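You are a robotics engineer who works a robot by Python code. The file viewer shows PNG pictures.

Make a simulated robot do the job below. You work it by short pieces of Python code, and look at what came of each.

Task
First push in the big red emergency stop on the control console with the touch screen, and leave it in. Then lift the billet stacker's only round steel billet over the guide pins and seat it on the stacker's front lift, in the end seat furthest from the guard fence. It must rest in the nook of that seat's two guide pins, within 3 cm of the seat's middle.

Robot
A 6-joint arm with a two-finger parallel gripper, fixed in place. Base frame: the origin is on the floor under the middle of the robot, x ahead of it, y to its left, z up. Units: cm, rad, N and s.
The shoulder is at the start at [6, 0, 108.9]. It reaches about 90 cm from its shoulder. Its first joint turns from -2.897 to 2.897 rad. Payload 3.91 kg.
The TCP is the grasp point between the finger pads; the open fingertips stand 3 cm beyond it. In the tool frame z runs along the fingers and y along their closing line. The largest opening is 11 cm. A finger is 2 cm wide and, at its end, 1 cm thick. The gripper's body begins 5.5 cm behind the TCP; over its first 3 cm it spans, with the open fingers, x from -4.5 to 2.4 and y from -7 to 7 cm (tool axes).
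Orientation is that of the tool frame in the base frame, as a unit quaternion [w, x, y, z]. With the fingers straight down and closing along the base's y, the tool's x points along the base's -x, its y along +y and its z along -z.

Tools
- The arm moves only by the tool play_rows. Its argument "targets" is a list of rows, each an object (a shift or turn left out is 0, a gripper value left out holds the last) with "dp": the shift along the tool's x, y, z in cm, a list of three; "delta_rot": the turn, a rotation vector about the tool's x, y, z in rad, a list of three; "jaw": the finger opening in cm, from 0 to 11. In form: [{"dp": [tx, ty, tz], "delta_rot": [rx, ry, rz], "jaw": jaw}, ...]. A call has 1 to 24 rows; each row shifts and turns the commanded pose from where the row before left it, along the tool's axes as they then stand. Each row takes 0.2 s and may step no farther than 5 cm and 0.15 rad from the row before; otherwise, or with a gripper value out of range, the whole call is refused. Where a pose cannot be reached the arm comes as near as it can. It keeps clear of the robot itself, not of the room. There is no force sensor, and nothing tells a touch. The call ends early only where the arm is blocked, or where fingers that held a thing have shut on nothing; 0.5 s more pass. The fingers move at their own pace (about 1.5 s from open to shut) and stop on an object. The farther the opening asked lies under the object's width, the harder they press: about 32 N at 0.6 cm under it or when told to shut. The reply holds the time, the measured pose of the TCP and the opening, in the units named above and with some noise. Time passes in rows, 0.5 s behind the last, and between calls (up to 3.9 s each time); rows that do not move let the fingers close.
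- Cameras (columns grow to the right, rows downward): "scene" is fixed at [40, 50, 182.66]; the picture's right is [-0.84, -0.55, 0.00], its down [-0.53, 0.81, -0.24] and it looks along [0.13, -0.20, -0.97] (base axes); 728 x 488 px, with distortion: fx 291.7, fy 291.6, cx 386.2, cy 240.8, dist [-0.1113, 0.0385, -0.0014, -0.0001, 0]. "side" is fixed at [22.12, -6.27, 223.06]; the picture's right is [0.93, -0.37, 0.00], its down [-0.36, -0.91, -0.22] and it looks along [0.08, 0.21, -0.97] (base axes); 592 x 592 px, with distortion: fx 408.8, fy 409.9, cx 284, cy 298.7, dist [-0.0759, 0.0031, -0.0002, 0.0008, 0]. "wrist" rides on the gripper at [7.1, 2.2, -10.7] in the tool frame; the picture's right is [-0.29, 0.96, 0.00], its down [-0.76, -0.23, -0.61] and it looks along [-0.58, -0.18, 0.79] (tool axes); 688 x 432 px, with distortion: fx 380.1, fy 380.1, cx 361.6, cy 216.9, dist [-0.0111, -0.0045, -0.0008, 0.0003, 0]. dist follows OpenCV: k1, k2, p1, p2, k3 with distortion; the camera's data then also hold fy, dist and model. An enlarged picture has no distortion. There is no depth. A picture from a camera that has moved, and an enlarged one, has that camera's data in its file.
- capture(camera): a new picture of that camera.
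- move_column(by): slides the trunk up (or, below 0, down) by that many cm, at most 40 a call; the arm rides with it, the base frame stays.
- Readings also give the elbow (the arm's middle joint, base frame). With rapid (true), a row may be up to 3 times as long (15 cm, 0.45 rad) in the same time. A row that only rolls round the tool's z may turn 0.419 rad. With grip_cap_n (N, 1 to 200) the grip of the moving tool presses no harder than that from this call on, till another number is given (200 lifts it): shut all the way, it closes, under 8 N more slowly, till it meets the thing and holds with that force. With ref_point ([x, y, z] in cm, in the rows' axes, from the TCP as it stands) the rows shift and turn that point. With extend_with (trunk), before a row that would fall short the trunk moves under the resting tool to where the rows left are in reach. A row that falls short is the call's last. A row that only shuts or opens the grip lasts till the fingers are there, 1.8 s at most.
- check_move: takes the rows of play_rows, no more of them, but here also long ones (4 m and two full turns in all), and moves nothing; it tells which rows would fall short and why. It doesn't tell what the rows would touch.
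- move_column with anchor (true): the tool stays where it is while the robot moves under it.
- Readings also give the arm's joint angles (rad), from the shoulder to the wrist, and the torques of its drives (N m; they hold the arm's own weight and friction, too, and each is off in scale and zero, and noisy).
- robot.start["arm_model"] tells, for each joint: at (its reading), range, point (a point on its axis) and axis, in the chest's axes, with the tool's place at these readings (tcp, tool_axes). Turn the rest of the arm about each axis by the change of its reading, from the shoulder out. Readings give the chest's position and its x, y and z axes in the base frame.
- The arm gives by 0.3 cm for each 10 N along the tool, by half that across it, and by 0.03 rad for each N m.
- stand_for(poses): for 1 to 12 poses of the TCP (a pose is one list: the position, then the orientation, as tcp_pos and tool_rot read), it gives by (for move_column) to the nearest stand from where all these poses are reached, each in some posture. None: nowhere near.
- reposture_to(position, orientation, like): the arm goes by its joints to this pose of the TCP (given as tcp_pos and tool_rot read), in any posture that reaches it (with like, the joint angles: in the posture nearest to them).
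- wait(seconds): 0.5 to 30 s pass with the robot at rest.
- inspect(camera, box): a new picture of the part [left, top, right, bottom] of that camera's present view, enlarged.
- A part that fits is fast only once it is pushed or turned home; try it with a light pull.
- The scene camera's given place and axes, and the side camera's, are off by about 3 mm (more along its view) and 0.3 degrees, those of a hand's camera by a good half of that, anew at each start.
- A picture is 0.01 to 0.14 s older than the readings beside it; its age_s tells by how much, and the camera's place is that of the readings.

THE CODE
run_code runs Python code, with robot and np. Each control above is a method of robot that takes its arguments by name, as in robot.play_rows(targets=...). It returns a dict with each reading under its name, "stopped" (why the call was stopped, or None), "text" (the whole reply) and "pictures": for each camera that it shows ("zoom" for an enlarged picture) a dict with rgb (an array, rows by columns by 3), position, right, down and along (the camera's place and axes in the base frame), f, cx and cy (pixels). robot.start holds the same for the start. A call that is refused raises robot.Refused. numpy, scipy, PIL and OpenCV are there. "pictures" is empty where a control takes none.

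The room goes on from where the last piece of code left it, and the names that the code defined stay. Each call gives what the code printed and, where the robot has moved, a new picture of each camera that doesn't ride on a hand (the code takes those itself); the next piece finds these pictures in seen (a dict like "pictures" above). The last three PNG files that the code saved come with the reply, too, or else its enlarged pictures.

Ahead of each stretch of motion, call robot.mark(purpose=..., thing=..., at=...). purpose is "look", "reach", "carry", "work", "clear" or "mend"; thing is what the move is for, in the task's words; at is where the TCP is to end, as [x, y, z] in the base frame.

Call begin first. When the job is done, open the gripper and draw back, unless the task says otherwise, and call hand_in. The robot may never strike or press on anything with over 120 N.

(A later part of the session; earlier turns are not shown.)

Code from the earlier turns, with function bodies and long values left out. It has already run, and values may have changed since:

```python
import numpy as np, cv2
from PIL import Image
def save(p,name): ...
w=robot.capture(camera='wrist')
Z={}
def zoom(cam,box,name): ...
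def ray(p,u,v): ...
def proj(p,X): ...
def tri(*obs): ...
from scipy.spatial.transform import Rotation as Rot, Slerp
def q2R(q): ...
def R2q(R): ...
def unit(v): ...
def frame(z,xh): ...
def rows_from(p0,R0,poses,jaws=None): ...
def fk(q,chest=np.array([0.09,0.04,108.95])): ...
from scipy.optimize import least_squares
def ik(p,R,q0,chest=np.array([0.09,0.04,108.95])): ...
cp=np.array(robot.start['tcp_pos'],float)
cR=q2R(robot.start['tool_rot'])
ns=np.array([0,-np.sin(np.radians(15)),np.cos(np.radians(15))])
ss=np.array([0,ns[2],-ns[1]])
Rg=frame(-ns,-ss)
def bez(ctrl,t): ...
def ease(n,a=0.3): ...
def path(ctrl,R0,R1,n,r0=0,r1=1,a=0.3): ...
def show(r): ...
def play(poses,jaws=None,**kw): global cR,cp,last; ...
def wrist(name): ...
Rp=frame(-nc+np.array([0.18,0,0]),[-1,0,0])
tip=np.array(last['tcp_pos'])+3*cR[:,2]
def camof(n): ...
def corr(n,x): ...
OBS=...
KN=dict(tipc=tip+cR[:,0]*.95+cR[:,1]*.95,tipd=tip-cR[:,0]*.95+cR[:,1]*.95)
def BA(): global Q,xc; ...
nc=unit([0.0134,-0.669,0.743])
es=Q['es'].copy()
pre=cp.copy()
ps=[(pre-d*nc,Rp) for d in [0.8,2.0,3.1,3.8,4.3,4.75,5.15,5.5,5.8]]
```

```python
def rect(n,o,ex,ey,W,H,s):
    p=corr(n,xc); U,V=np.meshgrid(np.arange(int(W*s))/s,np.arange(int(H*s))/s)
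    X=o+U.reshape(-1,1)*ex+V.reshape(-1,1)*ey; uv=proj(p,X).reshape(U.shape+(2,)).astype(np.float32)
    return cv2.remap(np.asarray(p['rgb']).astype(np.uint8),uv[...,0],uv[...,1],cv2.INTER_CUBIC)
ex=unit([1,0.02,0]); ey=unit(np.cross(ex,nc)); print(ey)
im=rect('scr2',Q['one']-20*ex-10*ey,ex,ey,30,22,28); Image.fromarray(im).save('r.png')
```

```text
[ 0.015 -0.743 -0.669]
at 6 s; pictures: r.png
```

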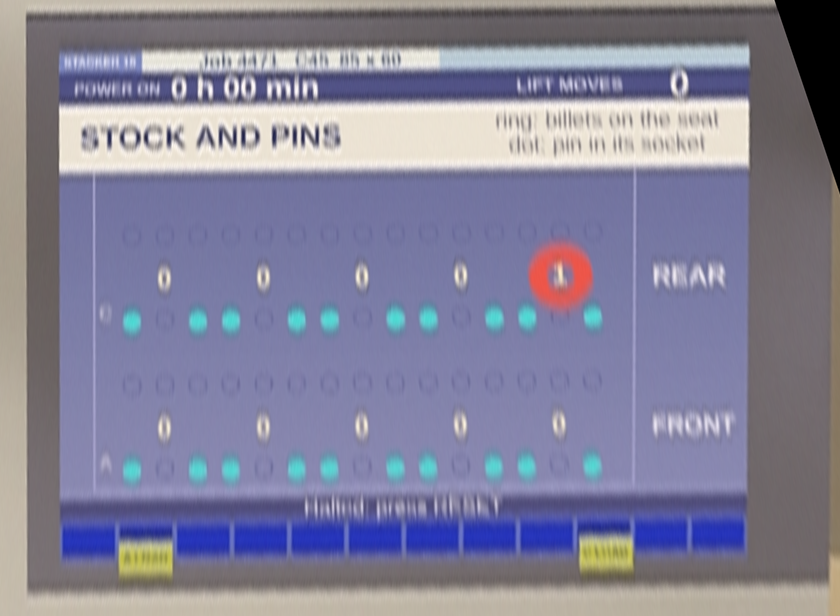

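```python
ps=[(pre-d*nc,Rp) for d in [6.1,6.4]]
robot.mark(purpose='work',thing='big red emergency stop',at=[float(a) for a in ps[-1][0]])
play(ps)
print('depth',(np.array(last['tcp_pos'])+3*cR[:,2]-es)@nc)
zoom('scene',[425,100,515,160],'scr3'); zoom('scene',[375,60,465,120],'es_scene3')
Image.fromarray(rect('scr3',Q['one']-20*ex-10*ey,ex,ey,30,22,28)).save('r.png')
```

```text
time: 6.4
tcp_pos: [67.13, -7.15, 113.63]
tool_rot: [0.092, 0.035, 0.93, 0.355]
opening: 0.01
joint angles: [0.34, 0.925, 0.0, 0.695, 0.749, 1.569, -0.288]
joint torques: [-13.52, -5.62, 0.19, 3.6, 0.28, 2.05, -0.09]
elbow: [31.62, -9.06, 133.39]
joints allow a turn about the tool's z of: [3.316, -2.618]
trunk travel left (down, up): [-52.9, 6.1]
chest position: [-0.1, -0.22, 108.94]
chest axes: [[1.0, -0.0008, 0.0001], [0.0008, 1.0, 0.0021], [-0.0001, -0.0021, 1.0]]
meas-cmd (base) [-0.328 -1.273  1.554] (tool) [-0.033  0.091 -2.033] rot [ 0.002 -0.019 -0.001]
depth -0.3392685577766599
scr3 7.44 times; it has an f, cx and cy of its own (485, 728, 3) 2170.1 -282.2 1092.4
es_scene3 7.34 times; it has an f, cx and cy of its own (485, 728, 3) 2140.3 104.2 1387.2
at 6 s; pictures: scene, side, scr3.png, es_scene3.png, r.png
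```

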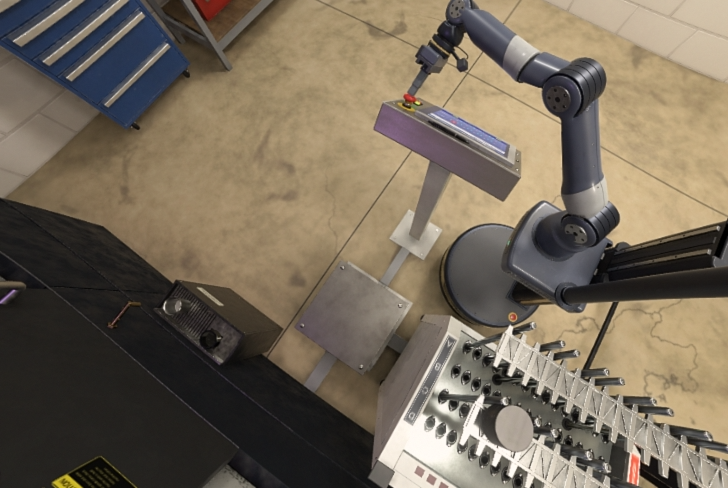

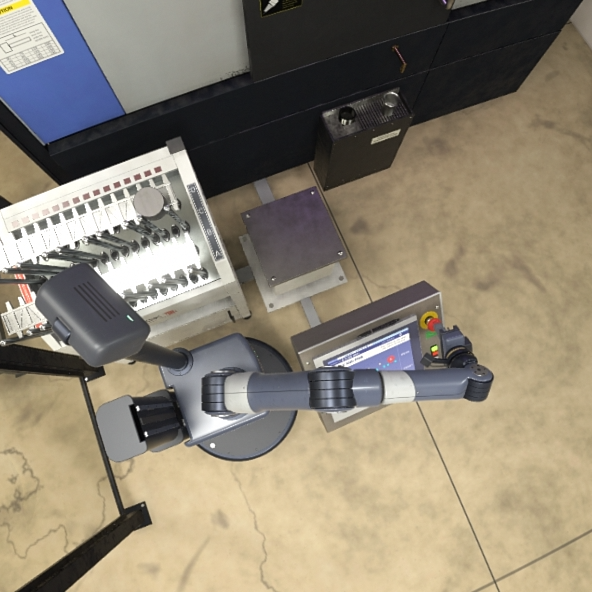

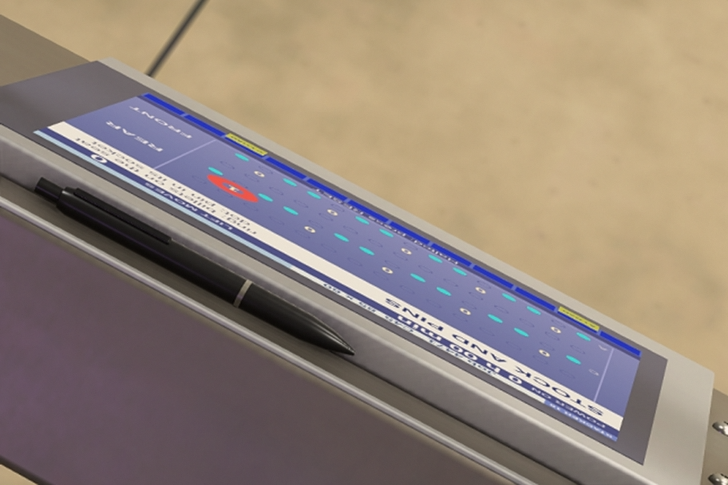

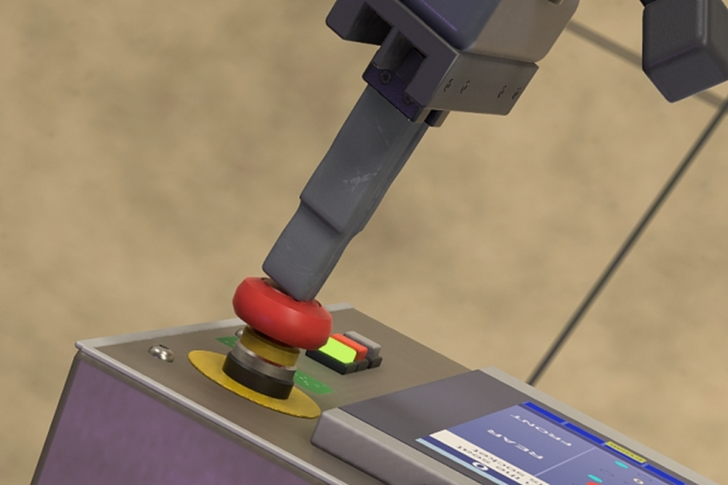

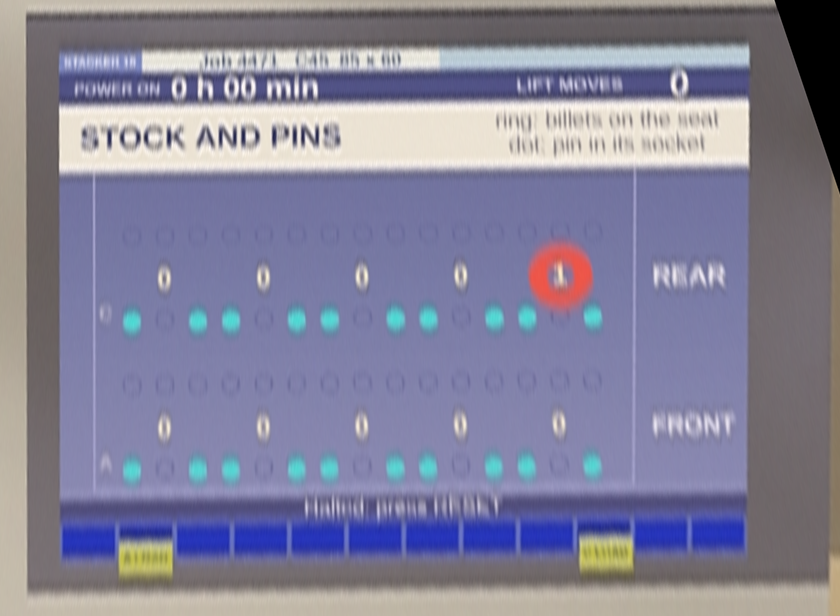

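```python
ps=[(pre-d*nc,Rp) for d in [5.4,3.8,2.0,0.8]]
robot.mark(purpose='clear',thing='big red emergency stop',at=[float(a) for a in ps[-1][0]])
play(ps)
zoom('scene',[425,100,515,160],'scr4'); zoom('scene',[375,60,465,120],'es_scene4')
Image.fromarray(rect('scr4',Q['one']-20*ex-10*ey,ex,ey,30,22,28)).save('r.png')
zoom('scene',[380,288,680,488],'st4');
```

```text
time: 7.8
tcp_pos: [67.3, -9.68, 116.35]
tool_rot: [0.084, 0.034, 0.93, 0.357]
opening: 0.01
joint angles: [0.384, 0.967, 0.0, 0.534, 0.752, 1.702, -0.236]
joint torques: [-0.2, -21.44, 0.26, -7.64, 1.01, 0.21, 0.09]
elbow: [32.3, -10.84, 131.83]
joints allow a turn about the tool's z of: [3.142, -2.618]
trunk travel left (down, up): [-52.9, 6.1]
chest position: [0.08, -0.04, 108.79]
chest axes: [[1.0, 0.0, -0.0011], [0.0, 1.0, 0.0], [0.0011, 0.0, 1.0]]
meas-cmd (base) [-0.233 -0.056  0.113] (tool) [ 0.207  0.034 -0.161] rot [-0.001 -0.003  0.004]
scr4 7.44 times; it has an f, cx and cy of its own (485, 728, 3) 2170.1 -282.2 1092.4
es_scene4 7.34 times; it has an f, cx and cy of its own (485, 728, 3) 2140.3 104.2 1387.2
st4 2.19 times; it has an f, cx and cy of its own (485, 728, 3) 638.4 20.9 -103.9
at 8 s; pictures: scene, side, es_scene4.png, r.png, st4.png
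```

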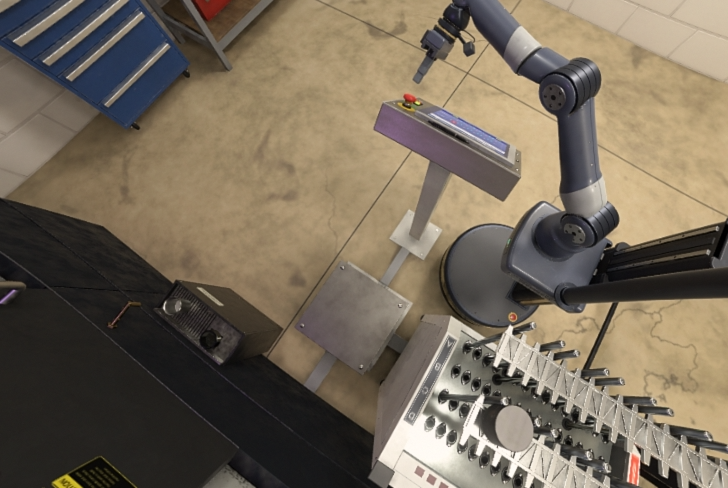

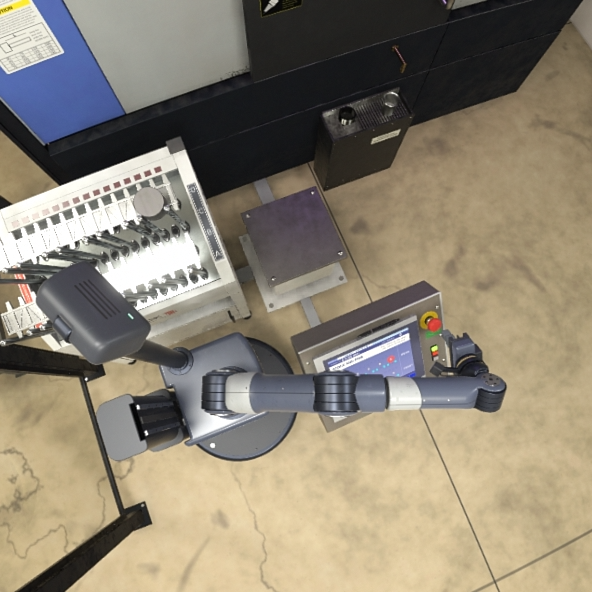

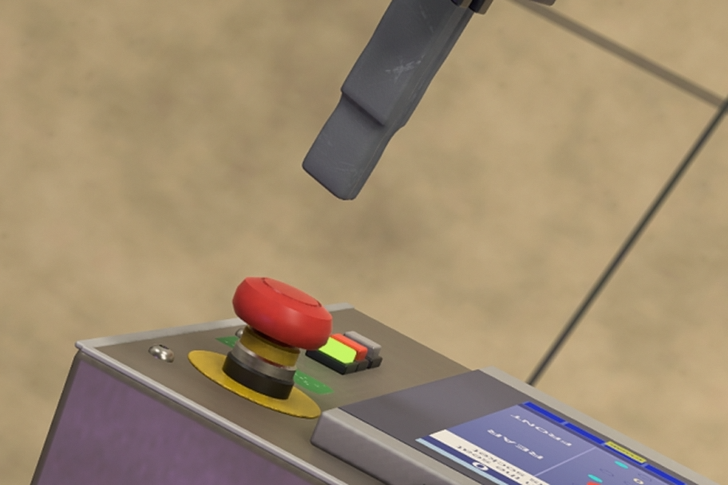

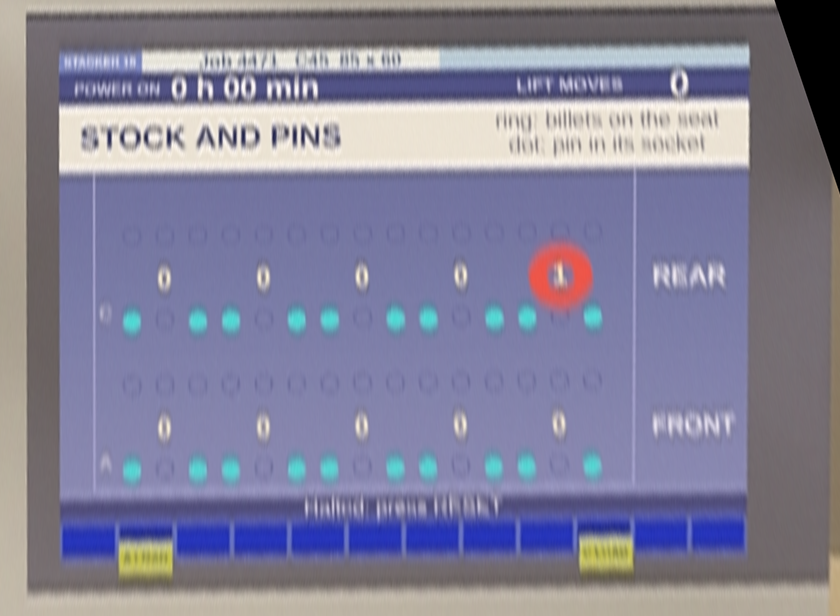

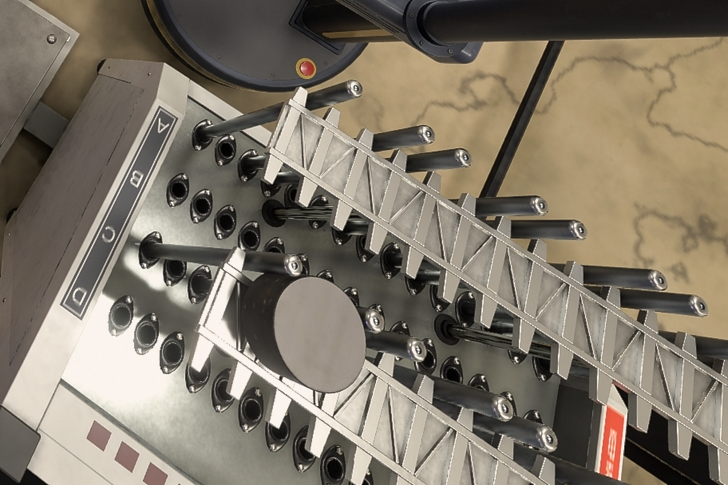

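```python
Z['S']=seen['side'];Z['C']=seen['scene']
pb,e=tri(('S',181,361),('C',568,296));print('pole base',pb,e)
for z in range(100,200,15): print(z,proj(Z['S'],[pb[0],pb[1],z]),proj(Z['C'],[pb[0],pb[1],z]))
print('machine key',tri(('S',395,49),('C',139,304)))
d=(Q['C1top']+Q['C2top']+Q['C3top']-Q['A1top']-Q['A2top']-Q['A3top'])/3; print(d,np.linalg.norm(d),np.degrees(np.arctan2(d[2],d[1])))
bil=Q['bil'].copy()
pg=bil+7.5*ns
ctrl=[cp,cp+np.array([-6,-2,16]),np.array([55,30,134]),np.array([25,52,134]),pg]
ps=path(ctrl,cR,Rg,24,a=0.16)
rows=rows_from(cp,cR,ps)
print([round(float(np.linalg.norm(r['dp'])),1) for r in rows],[round(float(np.linalg.norm(r['delta_rot'])),2) for r in rows])
q=last['joint angles']
for p,R in ps:
    q,e=ik(p,R,q); print(p+3*R[:,2],q,round(e,2))
print(robot.check_move(targets=rows)['text'])
```

```text
pole base [-5.371 14.921 92.791] [0.59, 0.59]
100 [[173.145 358.935]] [[581.174 292.849]]
115 [[158.247 354.426]] [[620.097 288.549]]
130 [[138.775 348.498]] [[680.233 282.316]]
145 [[112.281 340.37 ]] [[806.186 273.581]]
160 [[ 74.25 328.57]] [[1661.471  260.887]]
175 [[ 15.493 310.013]] [[146032.62   -6312.742]]
190 [[-84.862 277.226]] [[-841771.982   90694.634]]
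machine key (array([100.542,  87.859, 104.932]), [1.98, 1.98])
[-0.008 17.734  4.806] 18.373378180000916 15.164898077467983
[0.9, 2.7, 3.9, 4.6, 4.6, 4.6, 4.6, 4.6, 4.6, 4.6, 4.6, 4.6, 4.6, 4.6, 4.6, 4.6, 4.6, 4.6, 4.6, 4.6, 4.6, 3.9, 2.7, 0.9] [0.02, 0.05, 0.07, 0.08, 0.08, 0.08, 0.08, 0.08, 0.08, 0.08, 0.08, 0.08, 0.08, 0.08, 0.08, 0.08, 0.08, 0.08, 0.08, 0.08, 0.08, 0.07, 0.05, 0.02]
[ 67.714  -7.716 114.91 ] [ 0.382  0.969  0.     0.509  0.749  1.724 -0.234] 0.0
[ 66.653  -7.346 117.312] [ 0.379  0.934  0.     0.497  0.745  1.768 -0.244] 0.0
[ 64.994  -5.477 120.332] [ 0.355  0.864  0.     0.526  0.736  1.8   -0.264] 0.0
[ 63.065  -2.229 122.888] [ 0.307  0.775  0.     0.596  0.721  1.802 -0.292] 0.0
[ 61.104   1.511 124.74 ] [ 0.245  0.69   0.     0.674  0.702  1.787 -0.319] 0.0
[ 59.087   5.421 126.118] [ 0.173  0.612  0.     0.747  0.681  1.765 -0.339] 0.0
[ 56.983   9.384 127.172] [ 0.094  0.544  0.     0.812  0.657  1.739 -0.352] 0.0
[ 54.774  13.343 127.984] [ 0.007  0.483  0.     0.867  0.63   1.711 -0.357] 0.0
[ 52.444  17.265 128.607] [-0.087  0.431  0.     0.912  0.601  1.682 -0.354] 0.0
[ 49.984  21.124 129.074] [-0.188  0.388  0.     0.948  0.568  1.653 -0.344] 0.0
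[ 47.384  24.902 129.407] [-0.294  0.354  0.     0.974  0.53   1.625 -0.326] 0.0
[ 44.636  28.58  129.619] [-0.406  0.329  0.     0.991  0.489  1.598 -0.302] 0.0
[ 41.733  32.14  129.72 ] [-0.522  0.313  0.     0.999  0.444  1.575 -0.274] 0.0
[ 38.669  35.56  129.715] [-0.64   0.307  0.     0.998  0.396  1.554 -0.241] 0.0
[ 35.439  38.82  129.604] [-0.759  0.309  0.     0.99   0.346  1.539 -0.206] 0.0
[ 32.039  41.894 129.384] [-0.877  0.321  0.     0.975  0.295  1.528 -0.17 ] 0.0
[ 28.465  44.752 129.051] [-0.994  0.339  0.     0.954  0.244  1.523 -0.135] 0.0
[ 24.719  47.359 128.593] [-1.107  0.364  0.     0.928  0.194  1.522 -0.102] 0.0
[ 20.804  49.673 127.993] [-1.217  0.395  0.     0.9    0.146  1.525 -0.072] 0.0
[ 16.73   51.638 127.23 ] [-1.323  0.428  0.     0.872  0.101  1.531 -0.045] 0.0
[ 12.56   53.174 126.277] [-1.424  0.461  0.     0.848  0.059  1.536 -0.021] 0.0
[  8.891  54.103 125.265] [-1.508  0.488  0.     0.836  0.025  1.538 -0.004] 0.0
[  6.4    54.486 124.459] [-1.563  0.504  0.     0.835  0.004  1.537  0.007] 0.0
[  5.523  54.567 124.148] [-1.582  0.509  0.     0.836 -0.003  1.536  0.011] 0.0
every row is in reach
at 8 s; pictures: scene, side
```

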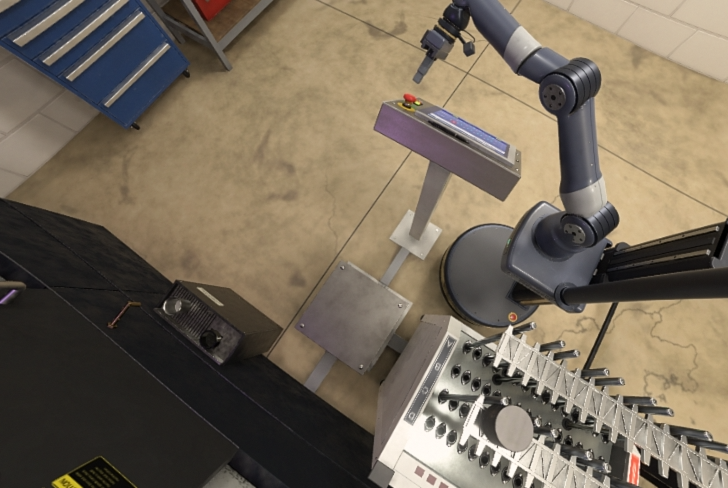

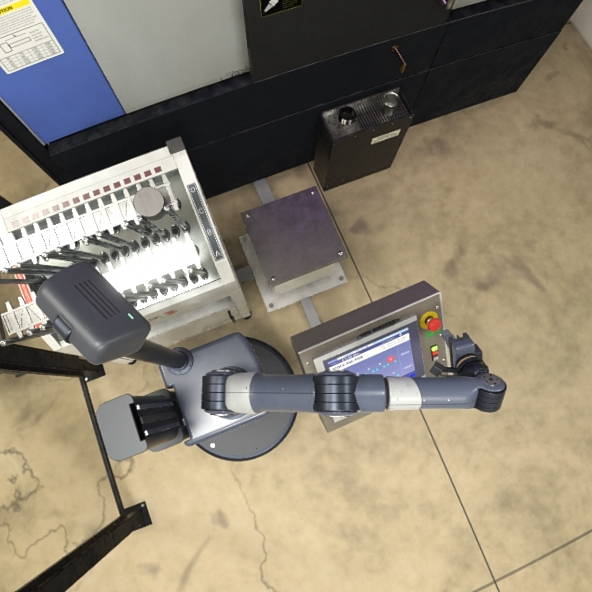

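```python
robot.mark(purpose='reach',thing='round steel billet',at=[float(a) for a in pg])
play(ps,[None]*6+[11]*18)
wrist('w3'); zoom('scene',[435,375,585,475],'b_scene3'); zoom('wrist',[150,0,550,250],'w3z');
```

```text
time: 13.7
tcp_pos: [5.49, 53.9, 127.37]
tool_rot: [0.09, -0.7, 0.702, 0.094]
opening: 10.99
joint angles: [-1.578, 0.506, 0.0, 0.824, 0.002, 1.55, 0.01]
joint torques: [0.44, -15.73, 0.2, -7.72, 0.23, -0.26, 0.0]
elbow: [5.78, 14.67, 142.01]
joints allow a turn about the tool's z of: [2.967, -2.967]
trunk travel left (down, up): [-52.9, 6.1]
chest position: [-0.13, 0.18, 108.86]
chest axes: [[1.0, 0.0, 0.0002], [0.0, 1.0, -0.0015], [-0.0002, 0.0015, 1.0]]
meas-cmd (base) [-0.033  0.109  0.324] (tool) [-0.189  0.033 -0.285] rot [-0.005  0.001  0.004]
b_scene3 4.12 times; it has an f, cx and cy of its own (485, 728, 3) 1201.5 -185.7 -569.0
w3z 1.71 times; it has an f, cx and cy of its own (433, 688, 3) 648.8 364.3 374.6
at 14 s; pictures: scene, side, w3.png, b_scene3.png, w3z.png
```

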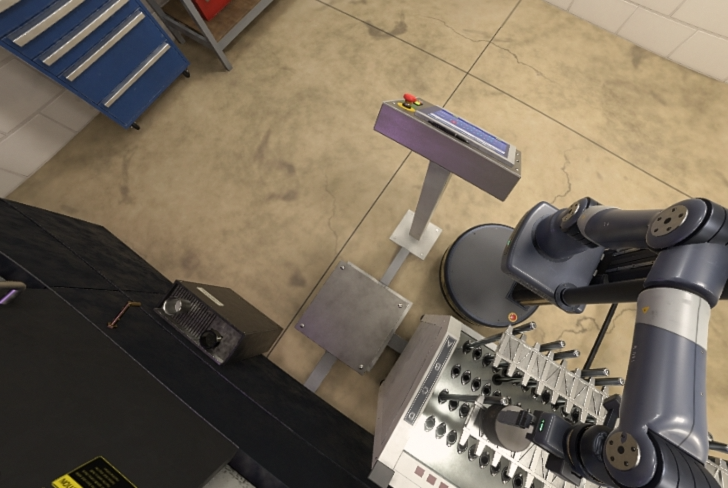

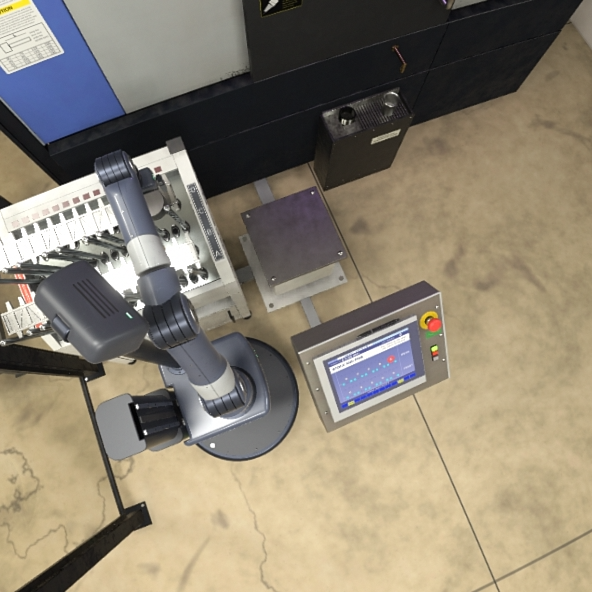

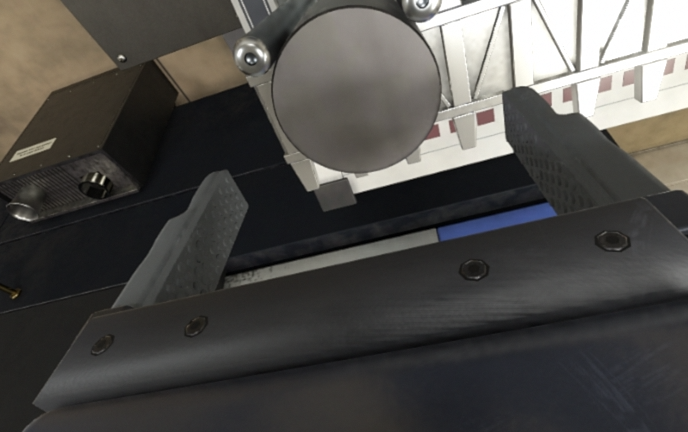

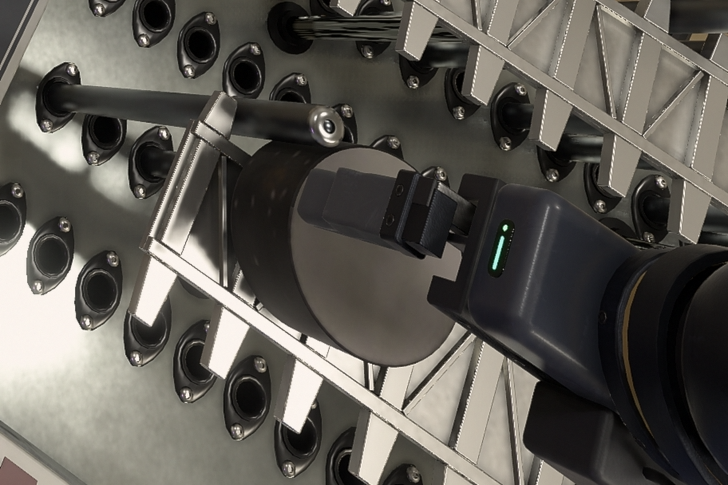

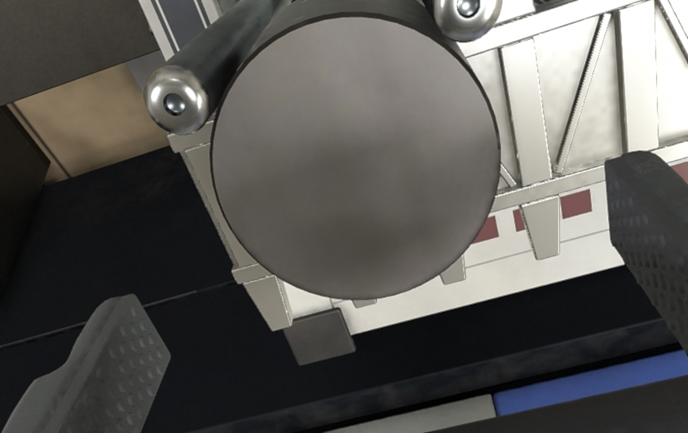

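```python
OBS['C1top'].append(('w3z',174,104)); OBS['C2top'].append(('w3z',467,5))
BA()
rim={'w3z':[(211,150),(226,90),(270,37),(345,13),(420,28),(475,80),(500,150),(483,226),(430,280),(360,300),(290,285),(232,230)],
'b_scene':[(289,228),(303,177),(352,145),(410,167),(452,225),(464,282),(446,340),(397,367),(338,343),(300,285)],
'b_side':[(83,190),(110,127),(170,104),(235,130),(263,192),(238,253),(175,279),(110,252)]}
def fitc(names,R=None):
    def f(x):
        r=[]
        for n in names:
            p=corr(n,xc)
            for u,v in rim[n]:
                o,d=ray(p,u,v); X=o+d*((x[:3]-o)@ns)/(d@ns); r.append(np.linalg.norm(X-x[:3])-(x[3] if R is None else R))
        return r
    s=least_squares(f,np.r_[bil,4.25]); return s.x,np.std(s.fun)
print(fitc(['w3z'],4.25),fitc(list(rim)),sep='\n')
zoom('side',[315,300,455,440],'screen5');
```

```text
[[-0.359  0.179  0.957 -0.554  0.013 -0.219]
 [-0.255 -0.013  0.099  0.288 -0.815  0.099]
 [-0.148  0.458  1.072 -0.269  0.111 -0.118]] rms 0.3376502020596449 1.4696901895039218
A1top [  9.567  34.423 114.367]
A2top [  1.596  34.44  114.393]
A3top [ -2.448  34.442 114.317]
C1top [  9.543  52.203 119.059]
C2top [  1.582  52.172 119.168]
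C3top [ -2.444  52.161 119.208]
bil [  5.54   55.739 119.698]
Asock [ 5.505 45.039 77.173]
Csock [ 5.576 62.968 81.918]
es [ 67.554  -5.585 111.535]
screw [ 70.446  -0.417 110.627]
screw2 [ 70.807  -7.997 103.682]
screw3 [ 71.031 -15.483  96.679]
green [ 67.938 -10.993 101.85 ]
corner [ 72.103   2.962 113.5  ]
one [ 53.599  -8.853 105.054]
ls1 [ 30.52   -1.227 110.611]
ls2 [ 30.791  -8.793 103.871]
ls3 [ 31.05  -16.256  97.105]
tipc [ 66.945  -7.49  115.192]
tipd [ 68.853  -7.704 115.381]
(array([  5.564,  55.751, 119.371,   4.25 ]), np.float64(0.024187887584351725))
(array([  5.538,  55.631, 119.625,   4.197]), np.float64(0.05031389295753633))
screen5 4.12 times; it has an f, cx and cy of its own (592, 592, 3) 1683.7 -128.0 -3.7
at 14 s; pictures: screen5.png
```

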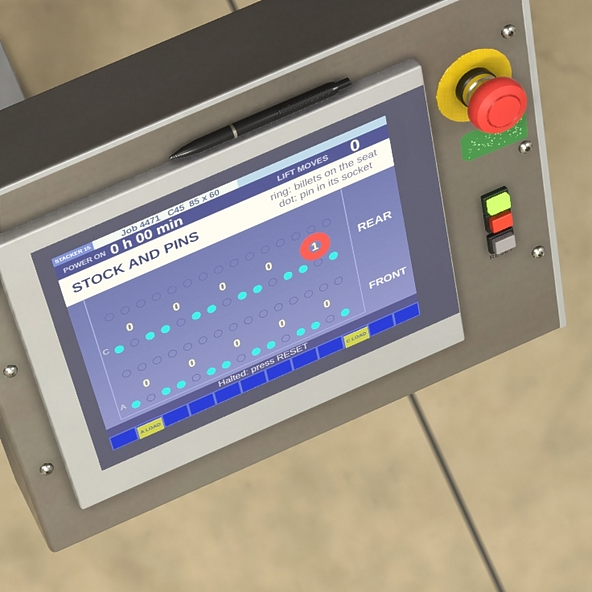

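```python
bil=np.array([5.54,55.66,119.6])
off=np.array([-0.03,0.09,0.28])
g=bil-2.2*ns-off
ps=path([cp,g],cR,Rg,7,a=0.4)
robot.mark(purpose='reach',thing='round steel billet',at=[float(a) for a in g])
play(ps+[(g,Rg)],[None]*7+[0])
r_grip=last
wrist('w4'); zoom('scene',[435,375,585,475],'b_scene4');
```

```text
time: 16.6
tcp_pos: [5.69, 56.3, 117.51]
tool_rot: [0.093, -0.701, 0.701, 0.092]
opening: 8.51
joint angles: [-1.578, 0.571, 0.0, 1.023, -0.003, 1.283, 0.01]
joint torques: [-0.85, -15.67, 0.17, -6.62, 0.57, 0.11, 0.04]
elbow: [5.45, 17.07, 141.09]
joints allow a turn about the tool's z of: [2.967, -2.967]
trunk travel left (down, up): [-52.9, 6.1]
chest position: [-0.11, 0.2, 108.86]
chest axes: [[1.0, -0.0001, 0.0001], [0.0001, 1.0, -0.0016], [-0.0001, 0.0016, 1.0]]
meas-cmd (base) [0.12  0.161 0.315] (tool) [-0.237 -0.12  -0.263] rot [ 0.001 -0.001 -0.   ]
b_scene4 4.12 times; it has an f, cx and cy of its own (485, 728, 3) 1201.5 -185.7 -569.0
at 17 s; pictures: scene, side, w4.png, b_scene4.png
```

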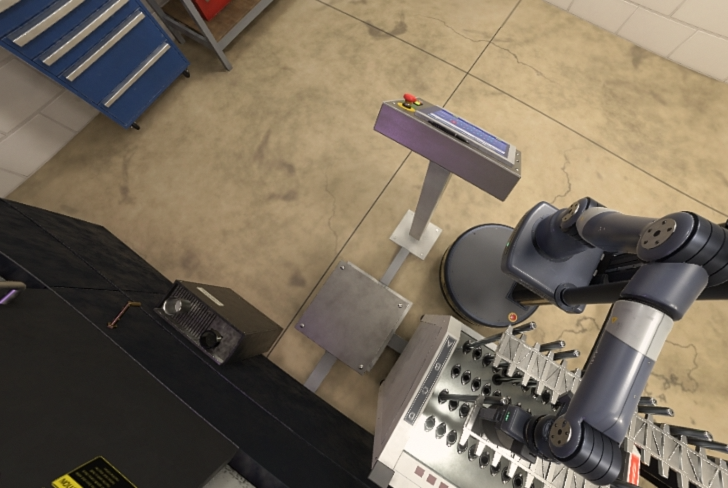

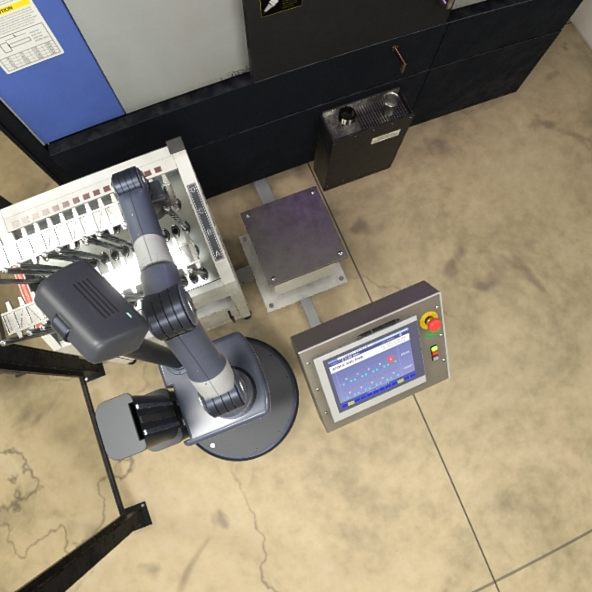

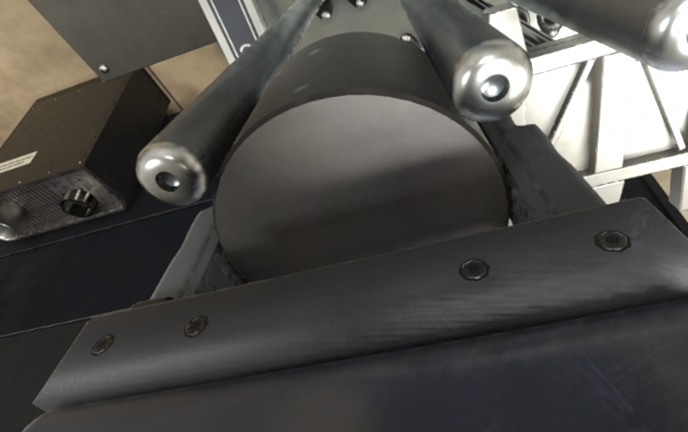

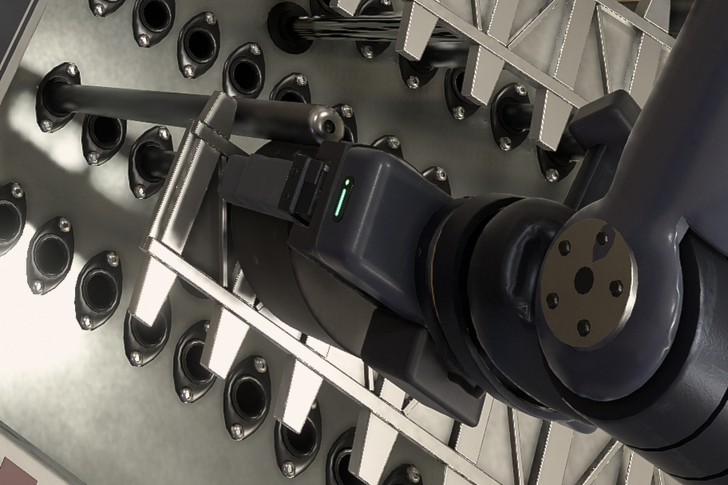

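```python
g0=cp.copy(); shift=(Q['A1top']+Q['A2top']+Q['A3top']-Q['C1top']-Q['C2top']-Q['C3top'])/3; print(shift,shift@ss,shift@ns)
robot.mark(purpose='carry',thing='round steel billet',at=[float(a) for a in g0+shift])
ps=[(g0+h*ns+s*ss,Rg) for h,s in [(0.3,0.05),(0.9,0.2),(1.7,0.4),(2.7,0.5),(3.6,0.55),(4.1,0.55)]]
play(ps)
wrist('w5'); zoom('scene',[435,375,585,475],'b_scene5');
```

```text
[  0.012 -17.744  -4.786] -18.377827144067947 -0.030397159755051712
time: 18.2
tcp_pos: [5.54, 55.57, 121.38]
tool_rot: [0.092, -0.7, 0.702, 0.091]
opening: 8.51
joint angles: [-1.58, 0.541, 0.0, 0.946, -0.005, 1.391, 0.01]
joint torques: [0.06, -31.05, 0.18, -17.78, 0.11, -1.73, 0.04]
elbow: [5.91, 16.06, 141.33]
joints allow a turn about the tool's z of: [2.967, -2.967]
trunk travel left (down, up): [-52.9, 6.1]
chest position: [-0.04, 0.3, 108.92]
chest axes: [[1.0, 0.0, 0.0002], [0.0, 1.0, -0.0029], [-0.0002, 0.0029, 1.0]]
meas-cmd (base) [-0.03  -0.04   0.082] (tool) [ 0.017  0.03  -0.09 ] rot [0.002 0.002 0.003]
b_scene5 4.12 times; it has an f, cx and cy of its own (485, 728, 3) 1201.5 -185.7 -569.0
at 18 s; pictures: scene, side, w5.png, b_scene5.png
```

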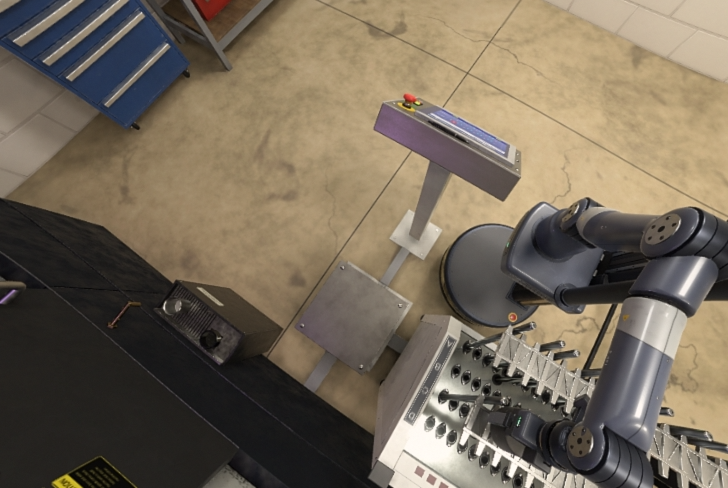

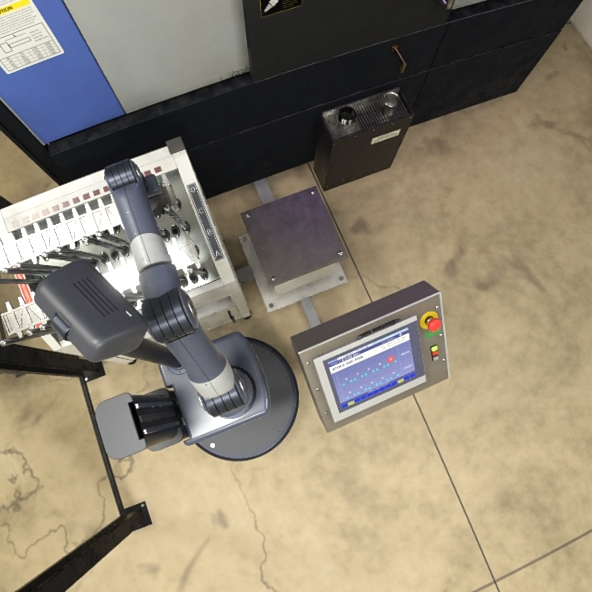

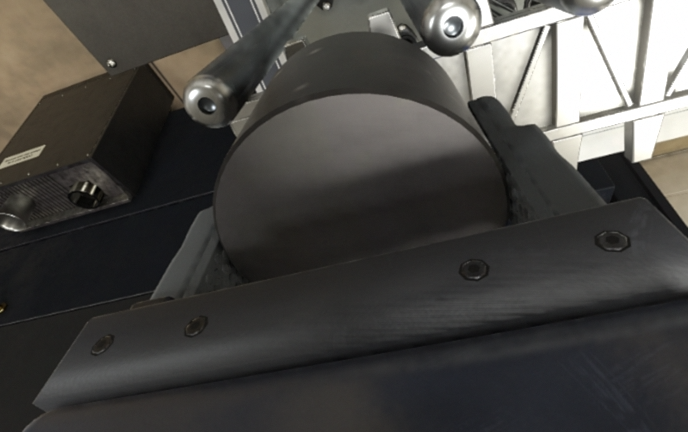

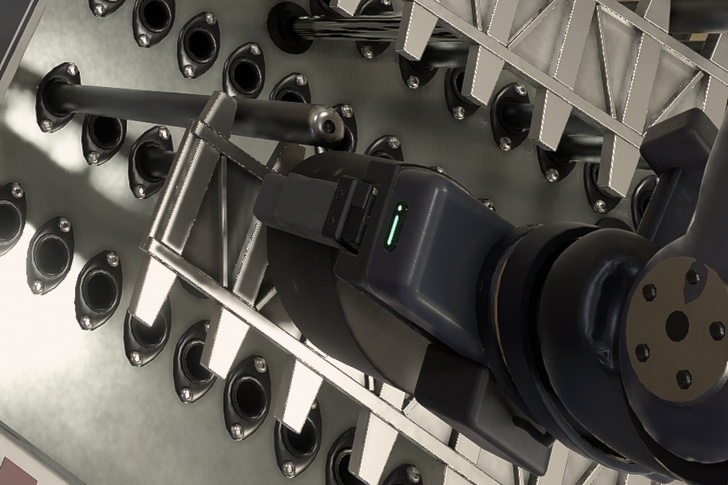

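```python
def SH(s,h): return g0+s*ss+h*ns
S=shift@ss
ps=path([cp,SH(0.9,12.5),SH(0,11.5),SH(-9,10),SH(S+0.5,11),SH(S+0.55,4.1)],cR,Rg,18,a=0.3)
sh=np.array([[(p-g0)@ss,(p-g0)@ns] for p,_ in ps]); print(sh)
ok=all(h>8.5 for s,h in sh if -8.5<s<-0.1)
chk=robot.check_move(targets=rows_from(cp,cR,ps+[(SH(S,0),Rg)]))['text']; print(chk,ok)
if ok and 'every row is in reach' in chk:
    robot.mark(purpose='carry',thing='round steel billet',at=[float(a) for a in g0+shift])
    play(ps); wrist('w6'); zoom('scene',[455,305,605,405],'f_scene6')
```

```text
[[  0.561   4.374]
 [  0.587   5.173]
 [  0.594   6.431]
 [  0.46    8.033]
 [ -0.252   9.69 ]
 [ -1.901  10.552]
 [ -3.78   10.736]
 [ -5.671  10.672]
 [ -7.553  10.489]
 [ -9.425  10.217]
 [-11.28    9.85 ]
 [-13.105   9.351]
 [-14.857   8.642]
 [-16.369   7.627]
 [-17.345   6.358]
 [-17.74    5.168]
 [-17.824   4.374]
 [-17.828   4.1  ]]
every row is in reach True
time: 22.2
tcp_pos: [5.39, 37.94, 116.71]
tool_rot: [0.093, -0.7, 0.702, 0.092]
opening: 8.51
joint angles: [-1.587, 0.077, 0.0, 1.667, -0.007, 1.133, 0.019]
joint torques: [0.45, -16.98, 0.3, -17.36, 0.13, -1.75, -0.03]
elbow: [5.97, -0.2, 145.6]
joints allow a turn about the tool's z of: [2.967, -2.967]
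trunk travel left (down, up): [-52.9, 6.1]
chest position: [-0.03, 0.14, 108.9]
chest axes: [[1.0, 0.0, 0.0002], [0.0, 1.0, -0.0019], [-0.0002, 0.0019, 1.0]]
meas-cmd (base) [-0.18   0.082  0.169] (tool) [-0.123  0.18  -0.142] rot [ 0.002 -0.001  0.003]
f_scene6 4.29 times; it has an f, cx and cy of its own (485, 728, 3) 1251.7 -293.5 -279.2
at 22 s; pictures: scene, side, w6.png, f_scene6.png
```

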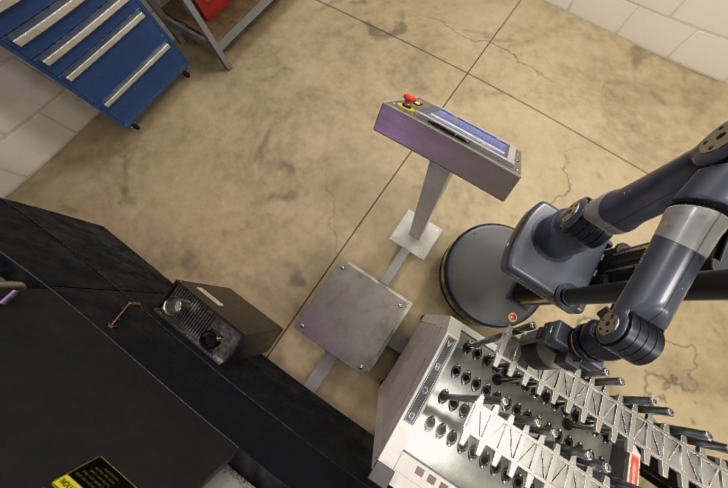

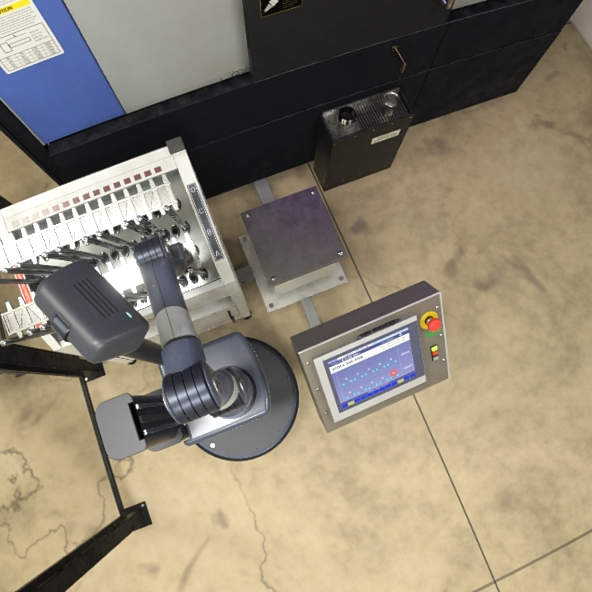

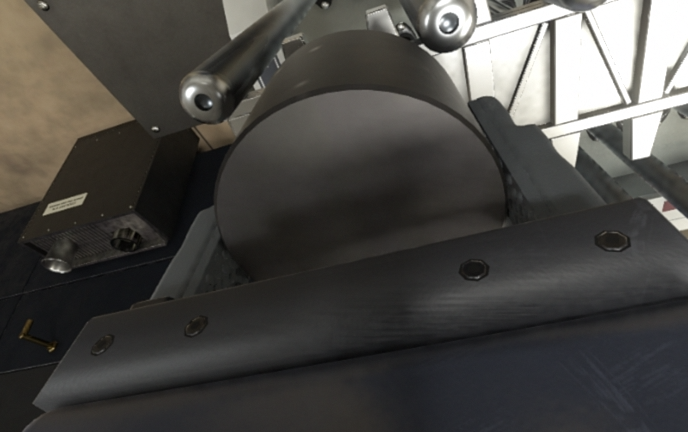

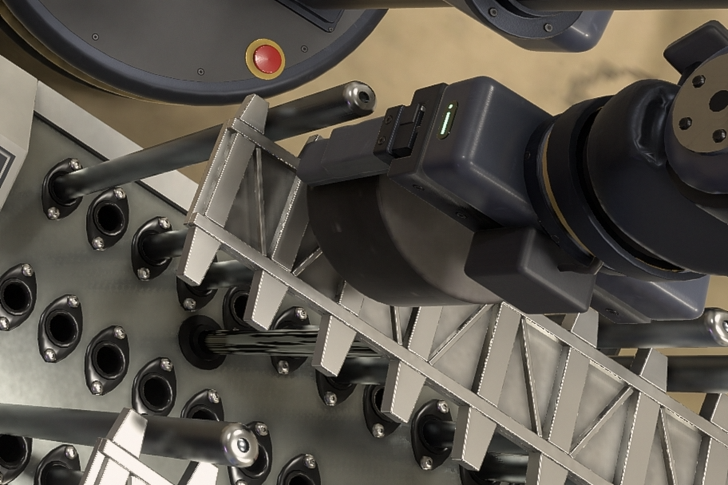

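```python
ps=[(SH(S+s,h)+np.array([x,0,0]),Rg) for h,s,x in [(3.6,0.52,0.02),(2.7,0.45,0.06),(1.8,0.35,0.1),(1.0,0.22,0.12),(0.45,0.1,0.12),(0.15,0.02,0.12),(0.0,-0.02,0.12)]]
robot.mark(purpose='carry',thing='round steel billet',at=[float(a) for a in ps[-1][0]])
play(ps); wrist('w7'); zoom('scene',[455,305,605,405],'f_scene7');
```

```text
time: 23.8
tcp_pos: [5.7, 38.45, 112.97]
tool_rot: [0.092, -0.7, 0.702, 0.092]
opening: 8.51
joint angles: [-1.578, 0.126, 0.0, 1.737, -0.002, 1.016, 0.009]
joint torques: [0.69, -14.88, 0.24, -13.8, -0.08, -1.32, 0.26]
elbow: [5.81, 1.68, 145.53]
joints allow a turn about the tool's z of: [2.967, -2.967]
trunk travel left (down, up): [-52.9, 6.1]
chest position: [-0.02, 0.1, 108.92]
chest axes: [[1.0, 0.0, 0.0001], [0.0, 1.0, -0.0015], [-0.0001, 0.0015, 1.0]]
meas-cmd (base) [0.01  0.082 0.537] (tool) [-0.218 -0.01  -0.497] rot [0.    0.001 0.003]
f_scene7 4.29 times; it has an f, cx and cy of its own (485, 728, 3) 1251.7 -293.5 -279.2
at 24 s; pictures: scene, side, w7.png, f_scene7.png
```

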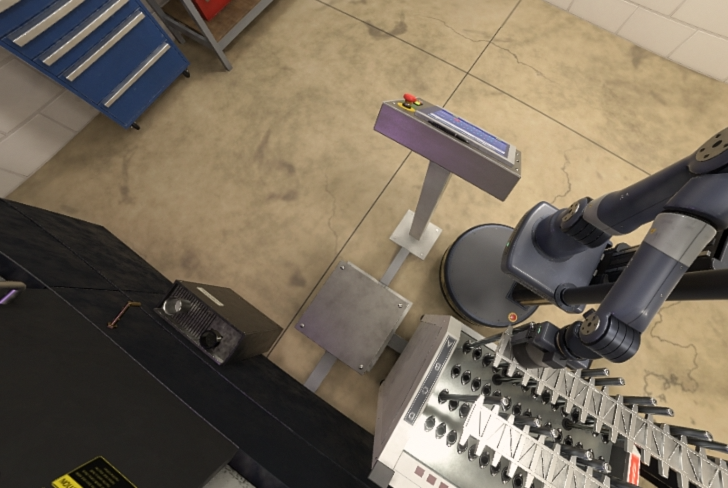

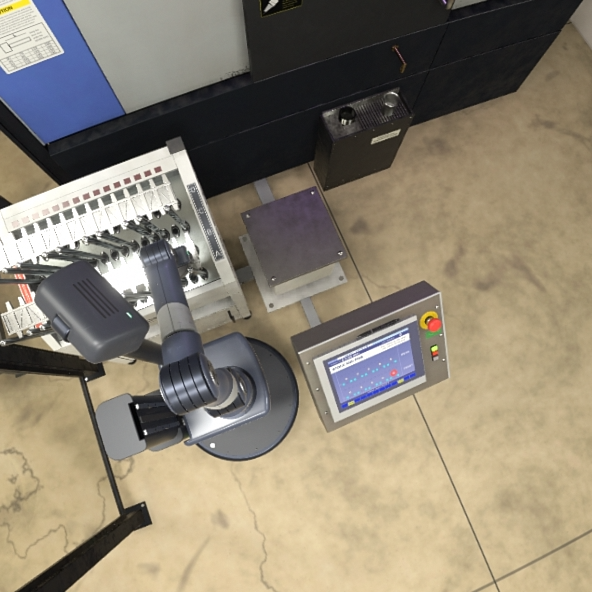

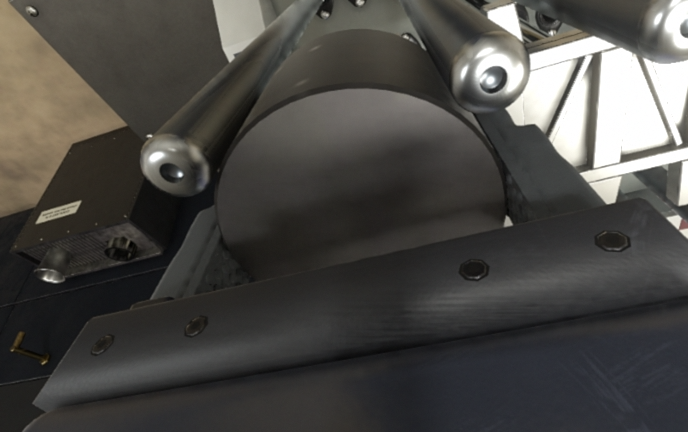

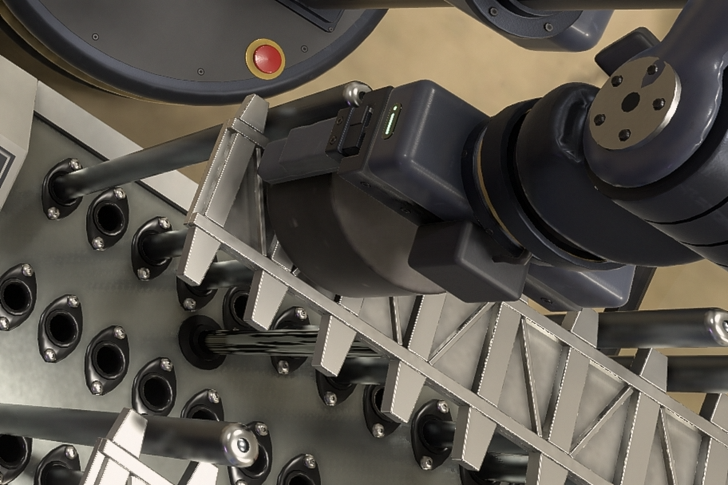

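```python
def pins_pose(n,uv):
    p=corr(n,xc)
    f=lambda x: (proj(p,np.array([x+[4,0,0],x-[4,0,0]]))-np.array(uv)).ravel()
    s=least_squares(f,np.array(p['position'])+10*np.array(p['along'])); return s.x,s.fun
def rimfit(n,c0,ang=(200,340)):
    p=corr(n,xc); gr=cv2.GaussianBlur(np.asarray(p['rgb']).astype(np.float32).mean(2),(0,0),1)
    from scipy.ndimage import map_coordinates
    pts=[]
    for a in np.radians(np.linspace(*ang,25)):
        rr=np.linspace(3.85,4.5,66); X=c0+rr[:,None]*(np.cos(a)*np.array([1,0,0])+np.sin(a)*ss); uv=proj(p,X)
        v=map_coordinates(gr,[uv[:,1],uv[:,0]],order=1); pts.append(uv[np.argmin(np.gradient(v))])
    def f(x):
        r=[]
        for u,v in pts:
            o,d=ray(p,u,v); X=o+d*((x-o)@ns)/(d@ns); r.append(np.linalg.norm(X-x)-4.17)
        return r
    s=least_squares(f,c0,loss='soft_l1',f_scale=.02); return s.x,np.std(s.fun)
for n,uv,c0 in [('w4',[(167,181),(494,88)],bil),('w7',[(171,173),(492,79)],bil+shift)]:
    m,e=pins_pose(n,uv); c,e2=rimfit(n,c0); d=c-m; print(n,m,e,c,e2,'x,s,h',d[0],d@ss,d@ns)
```

```text
w4 [  5.573  52.241 118.868] [ 0.097  0.337 -0.081 -0.286] [  5.562  55.693 119.345] 0.09053242805663175 x,s,h -0.010312127677389427 3.4573951691545943 -0.43279389946428337
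w7 [  5.546  34.499 114.225] [-0.144 -0.494  0.121  0.421] [  5.578  37.976 114.707] 0.058605790662139216 x,s,h 0.03208795718481028 3.4838837805494998 -0.43388278844249006
at 24 s; pictures: none, as the robot has not moved
```

```python
p0=cp.copy(); end=p0+15*ns+np.array([9,0,0])+1.5*ss
ps=[(p0,Rg)]+path([p0,p0+10*ns,p0+14*ns,end],cR,Rg,9,a=0.35)
for p,_ in ps: print((p-p0)[0].round(2),((p-p0)@ns).round(2))
ps=[(p0,Rg)]+path([p0,p0+8*ns,p0+12*ns-np.array([1,0,0]),p0+14*ns,end],cR,Rg,9,a=0.35)
print([( float((p-p0)[0].round(2)),float(((p-p0)@ns).round(2))) for p,_ in ps])
ok=all(abs((p-p0)[0])<0.4 for p,_ in ps if (p-p0)@ns<7)
chk=robot.check_move(targets=rows_from(cp,cR,ps))['text']; print(chk,ok)
if ok and 'every row is in reach' in chk:
    robot.mark(purpose='clear',thing='round steel billet',at=[float(a) for a in end])
    play(ps,[11]+[None]*9)
    zoom('side',[130,220,230,320],'f_side8'); zoom('scene',[455,305,605,405],'f_scene8'); zoom('side',[315,300,455,440],'screen8')
```

```text
0.0 0.0
0.0 0.75
0.01 2.81
0.09 5.67
0.43 8.68
1.47 11.5
3.62 13.55
6.27 14.54
8.27 14.91
9.0 15.0
[(0.0, 0.0), (-0.0, 0.78), (-0.05, 2.93), (-0.15, 5.92), (-0.15, 9.08), (0.75, 12.06), (3.28, 13.83), (6.14, 14.59), (8.24, 14.91), (9.0, 15.0)]
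every row is in reach True
time: 26.8
tcp_pos: [14.77, 35.96, 127.61]
tool_rot: [0.092, -0.7, 0.702, 0.093]
opening: 10.97
joint angles: [-1.29, 0.028, 0.0, 1.393, 0.073, 1.468, -0.278]
joint torques: [-0.14, -7.18, 0.2, -7.6, 0.14, -0.31, 0.09]
elbow: [5.55, -1.68, 145.07]
joints allow a turn about the tool's z of: [3.142, -2.618]
trunk travel left (down, up): [-52.9, 6.1]
chest position: [-0.06, 0.13, 108.85]
chest axes: [[1.0, 0.0, 0.0002], [0.0, 1.0, -0.0009], [-0.0002, 0.0009, 1.0]]
meas-cmd (base) [0.08  0.025 0.3  ] (tool) [-0.102 -0.08  -0.283] rot [-0.001 -0.001  0.003]
f_side8 5.79 times; it has an f, cx and cy of its own (592, 592, 3) 2367.7 905.0 464.1
f_scene8 4.29 times; it has an f, cx and cy of its own (485, 728, 3) 1251.7 -293.5 -279.2
screen8 4.12 times; it has an f, cx and cy of its own (592, 592, 3) 1683.7 -128.0 -3.7
at 27 s; pictures: scene, side, f_side8.png, f_scene8.png, screen8.png
```

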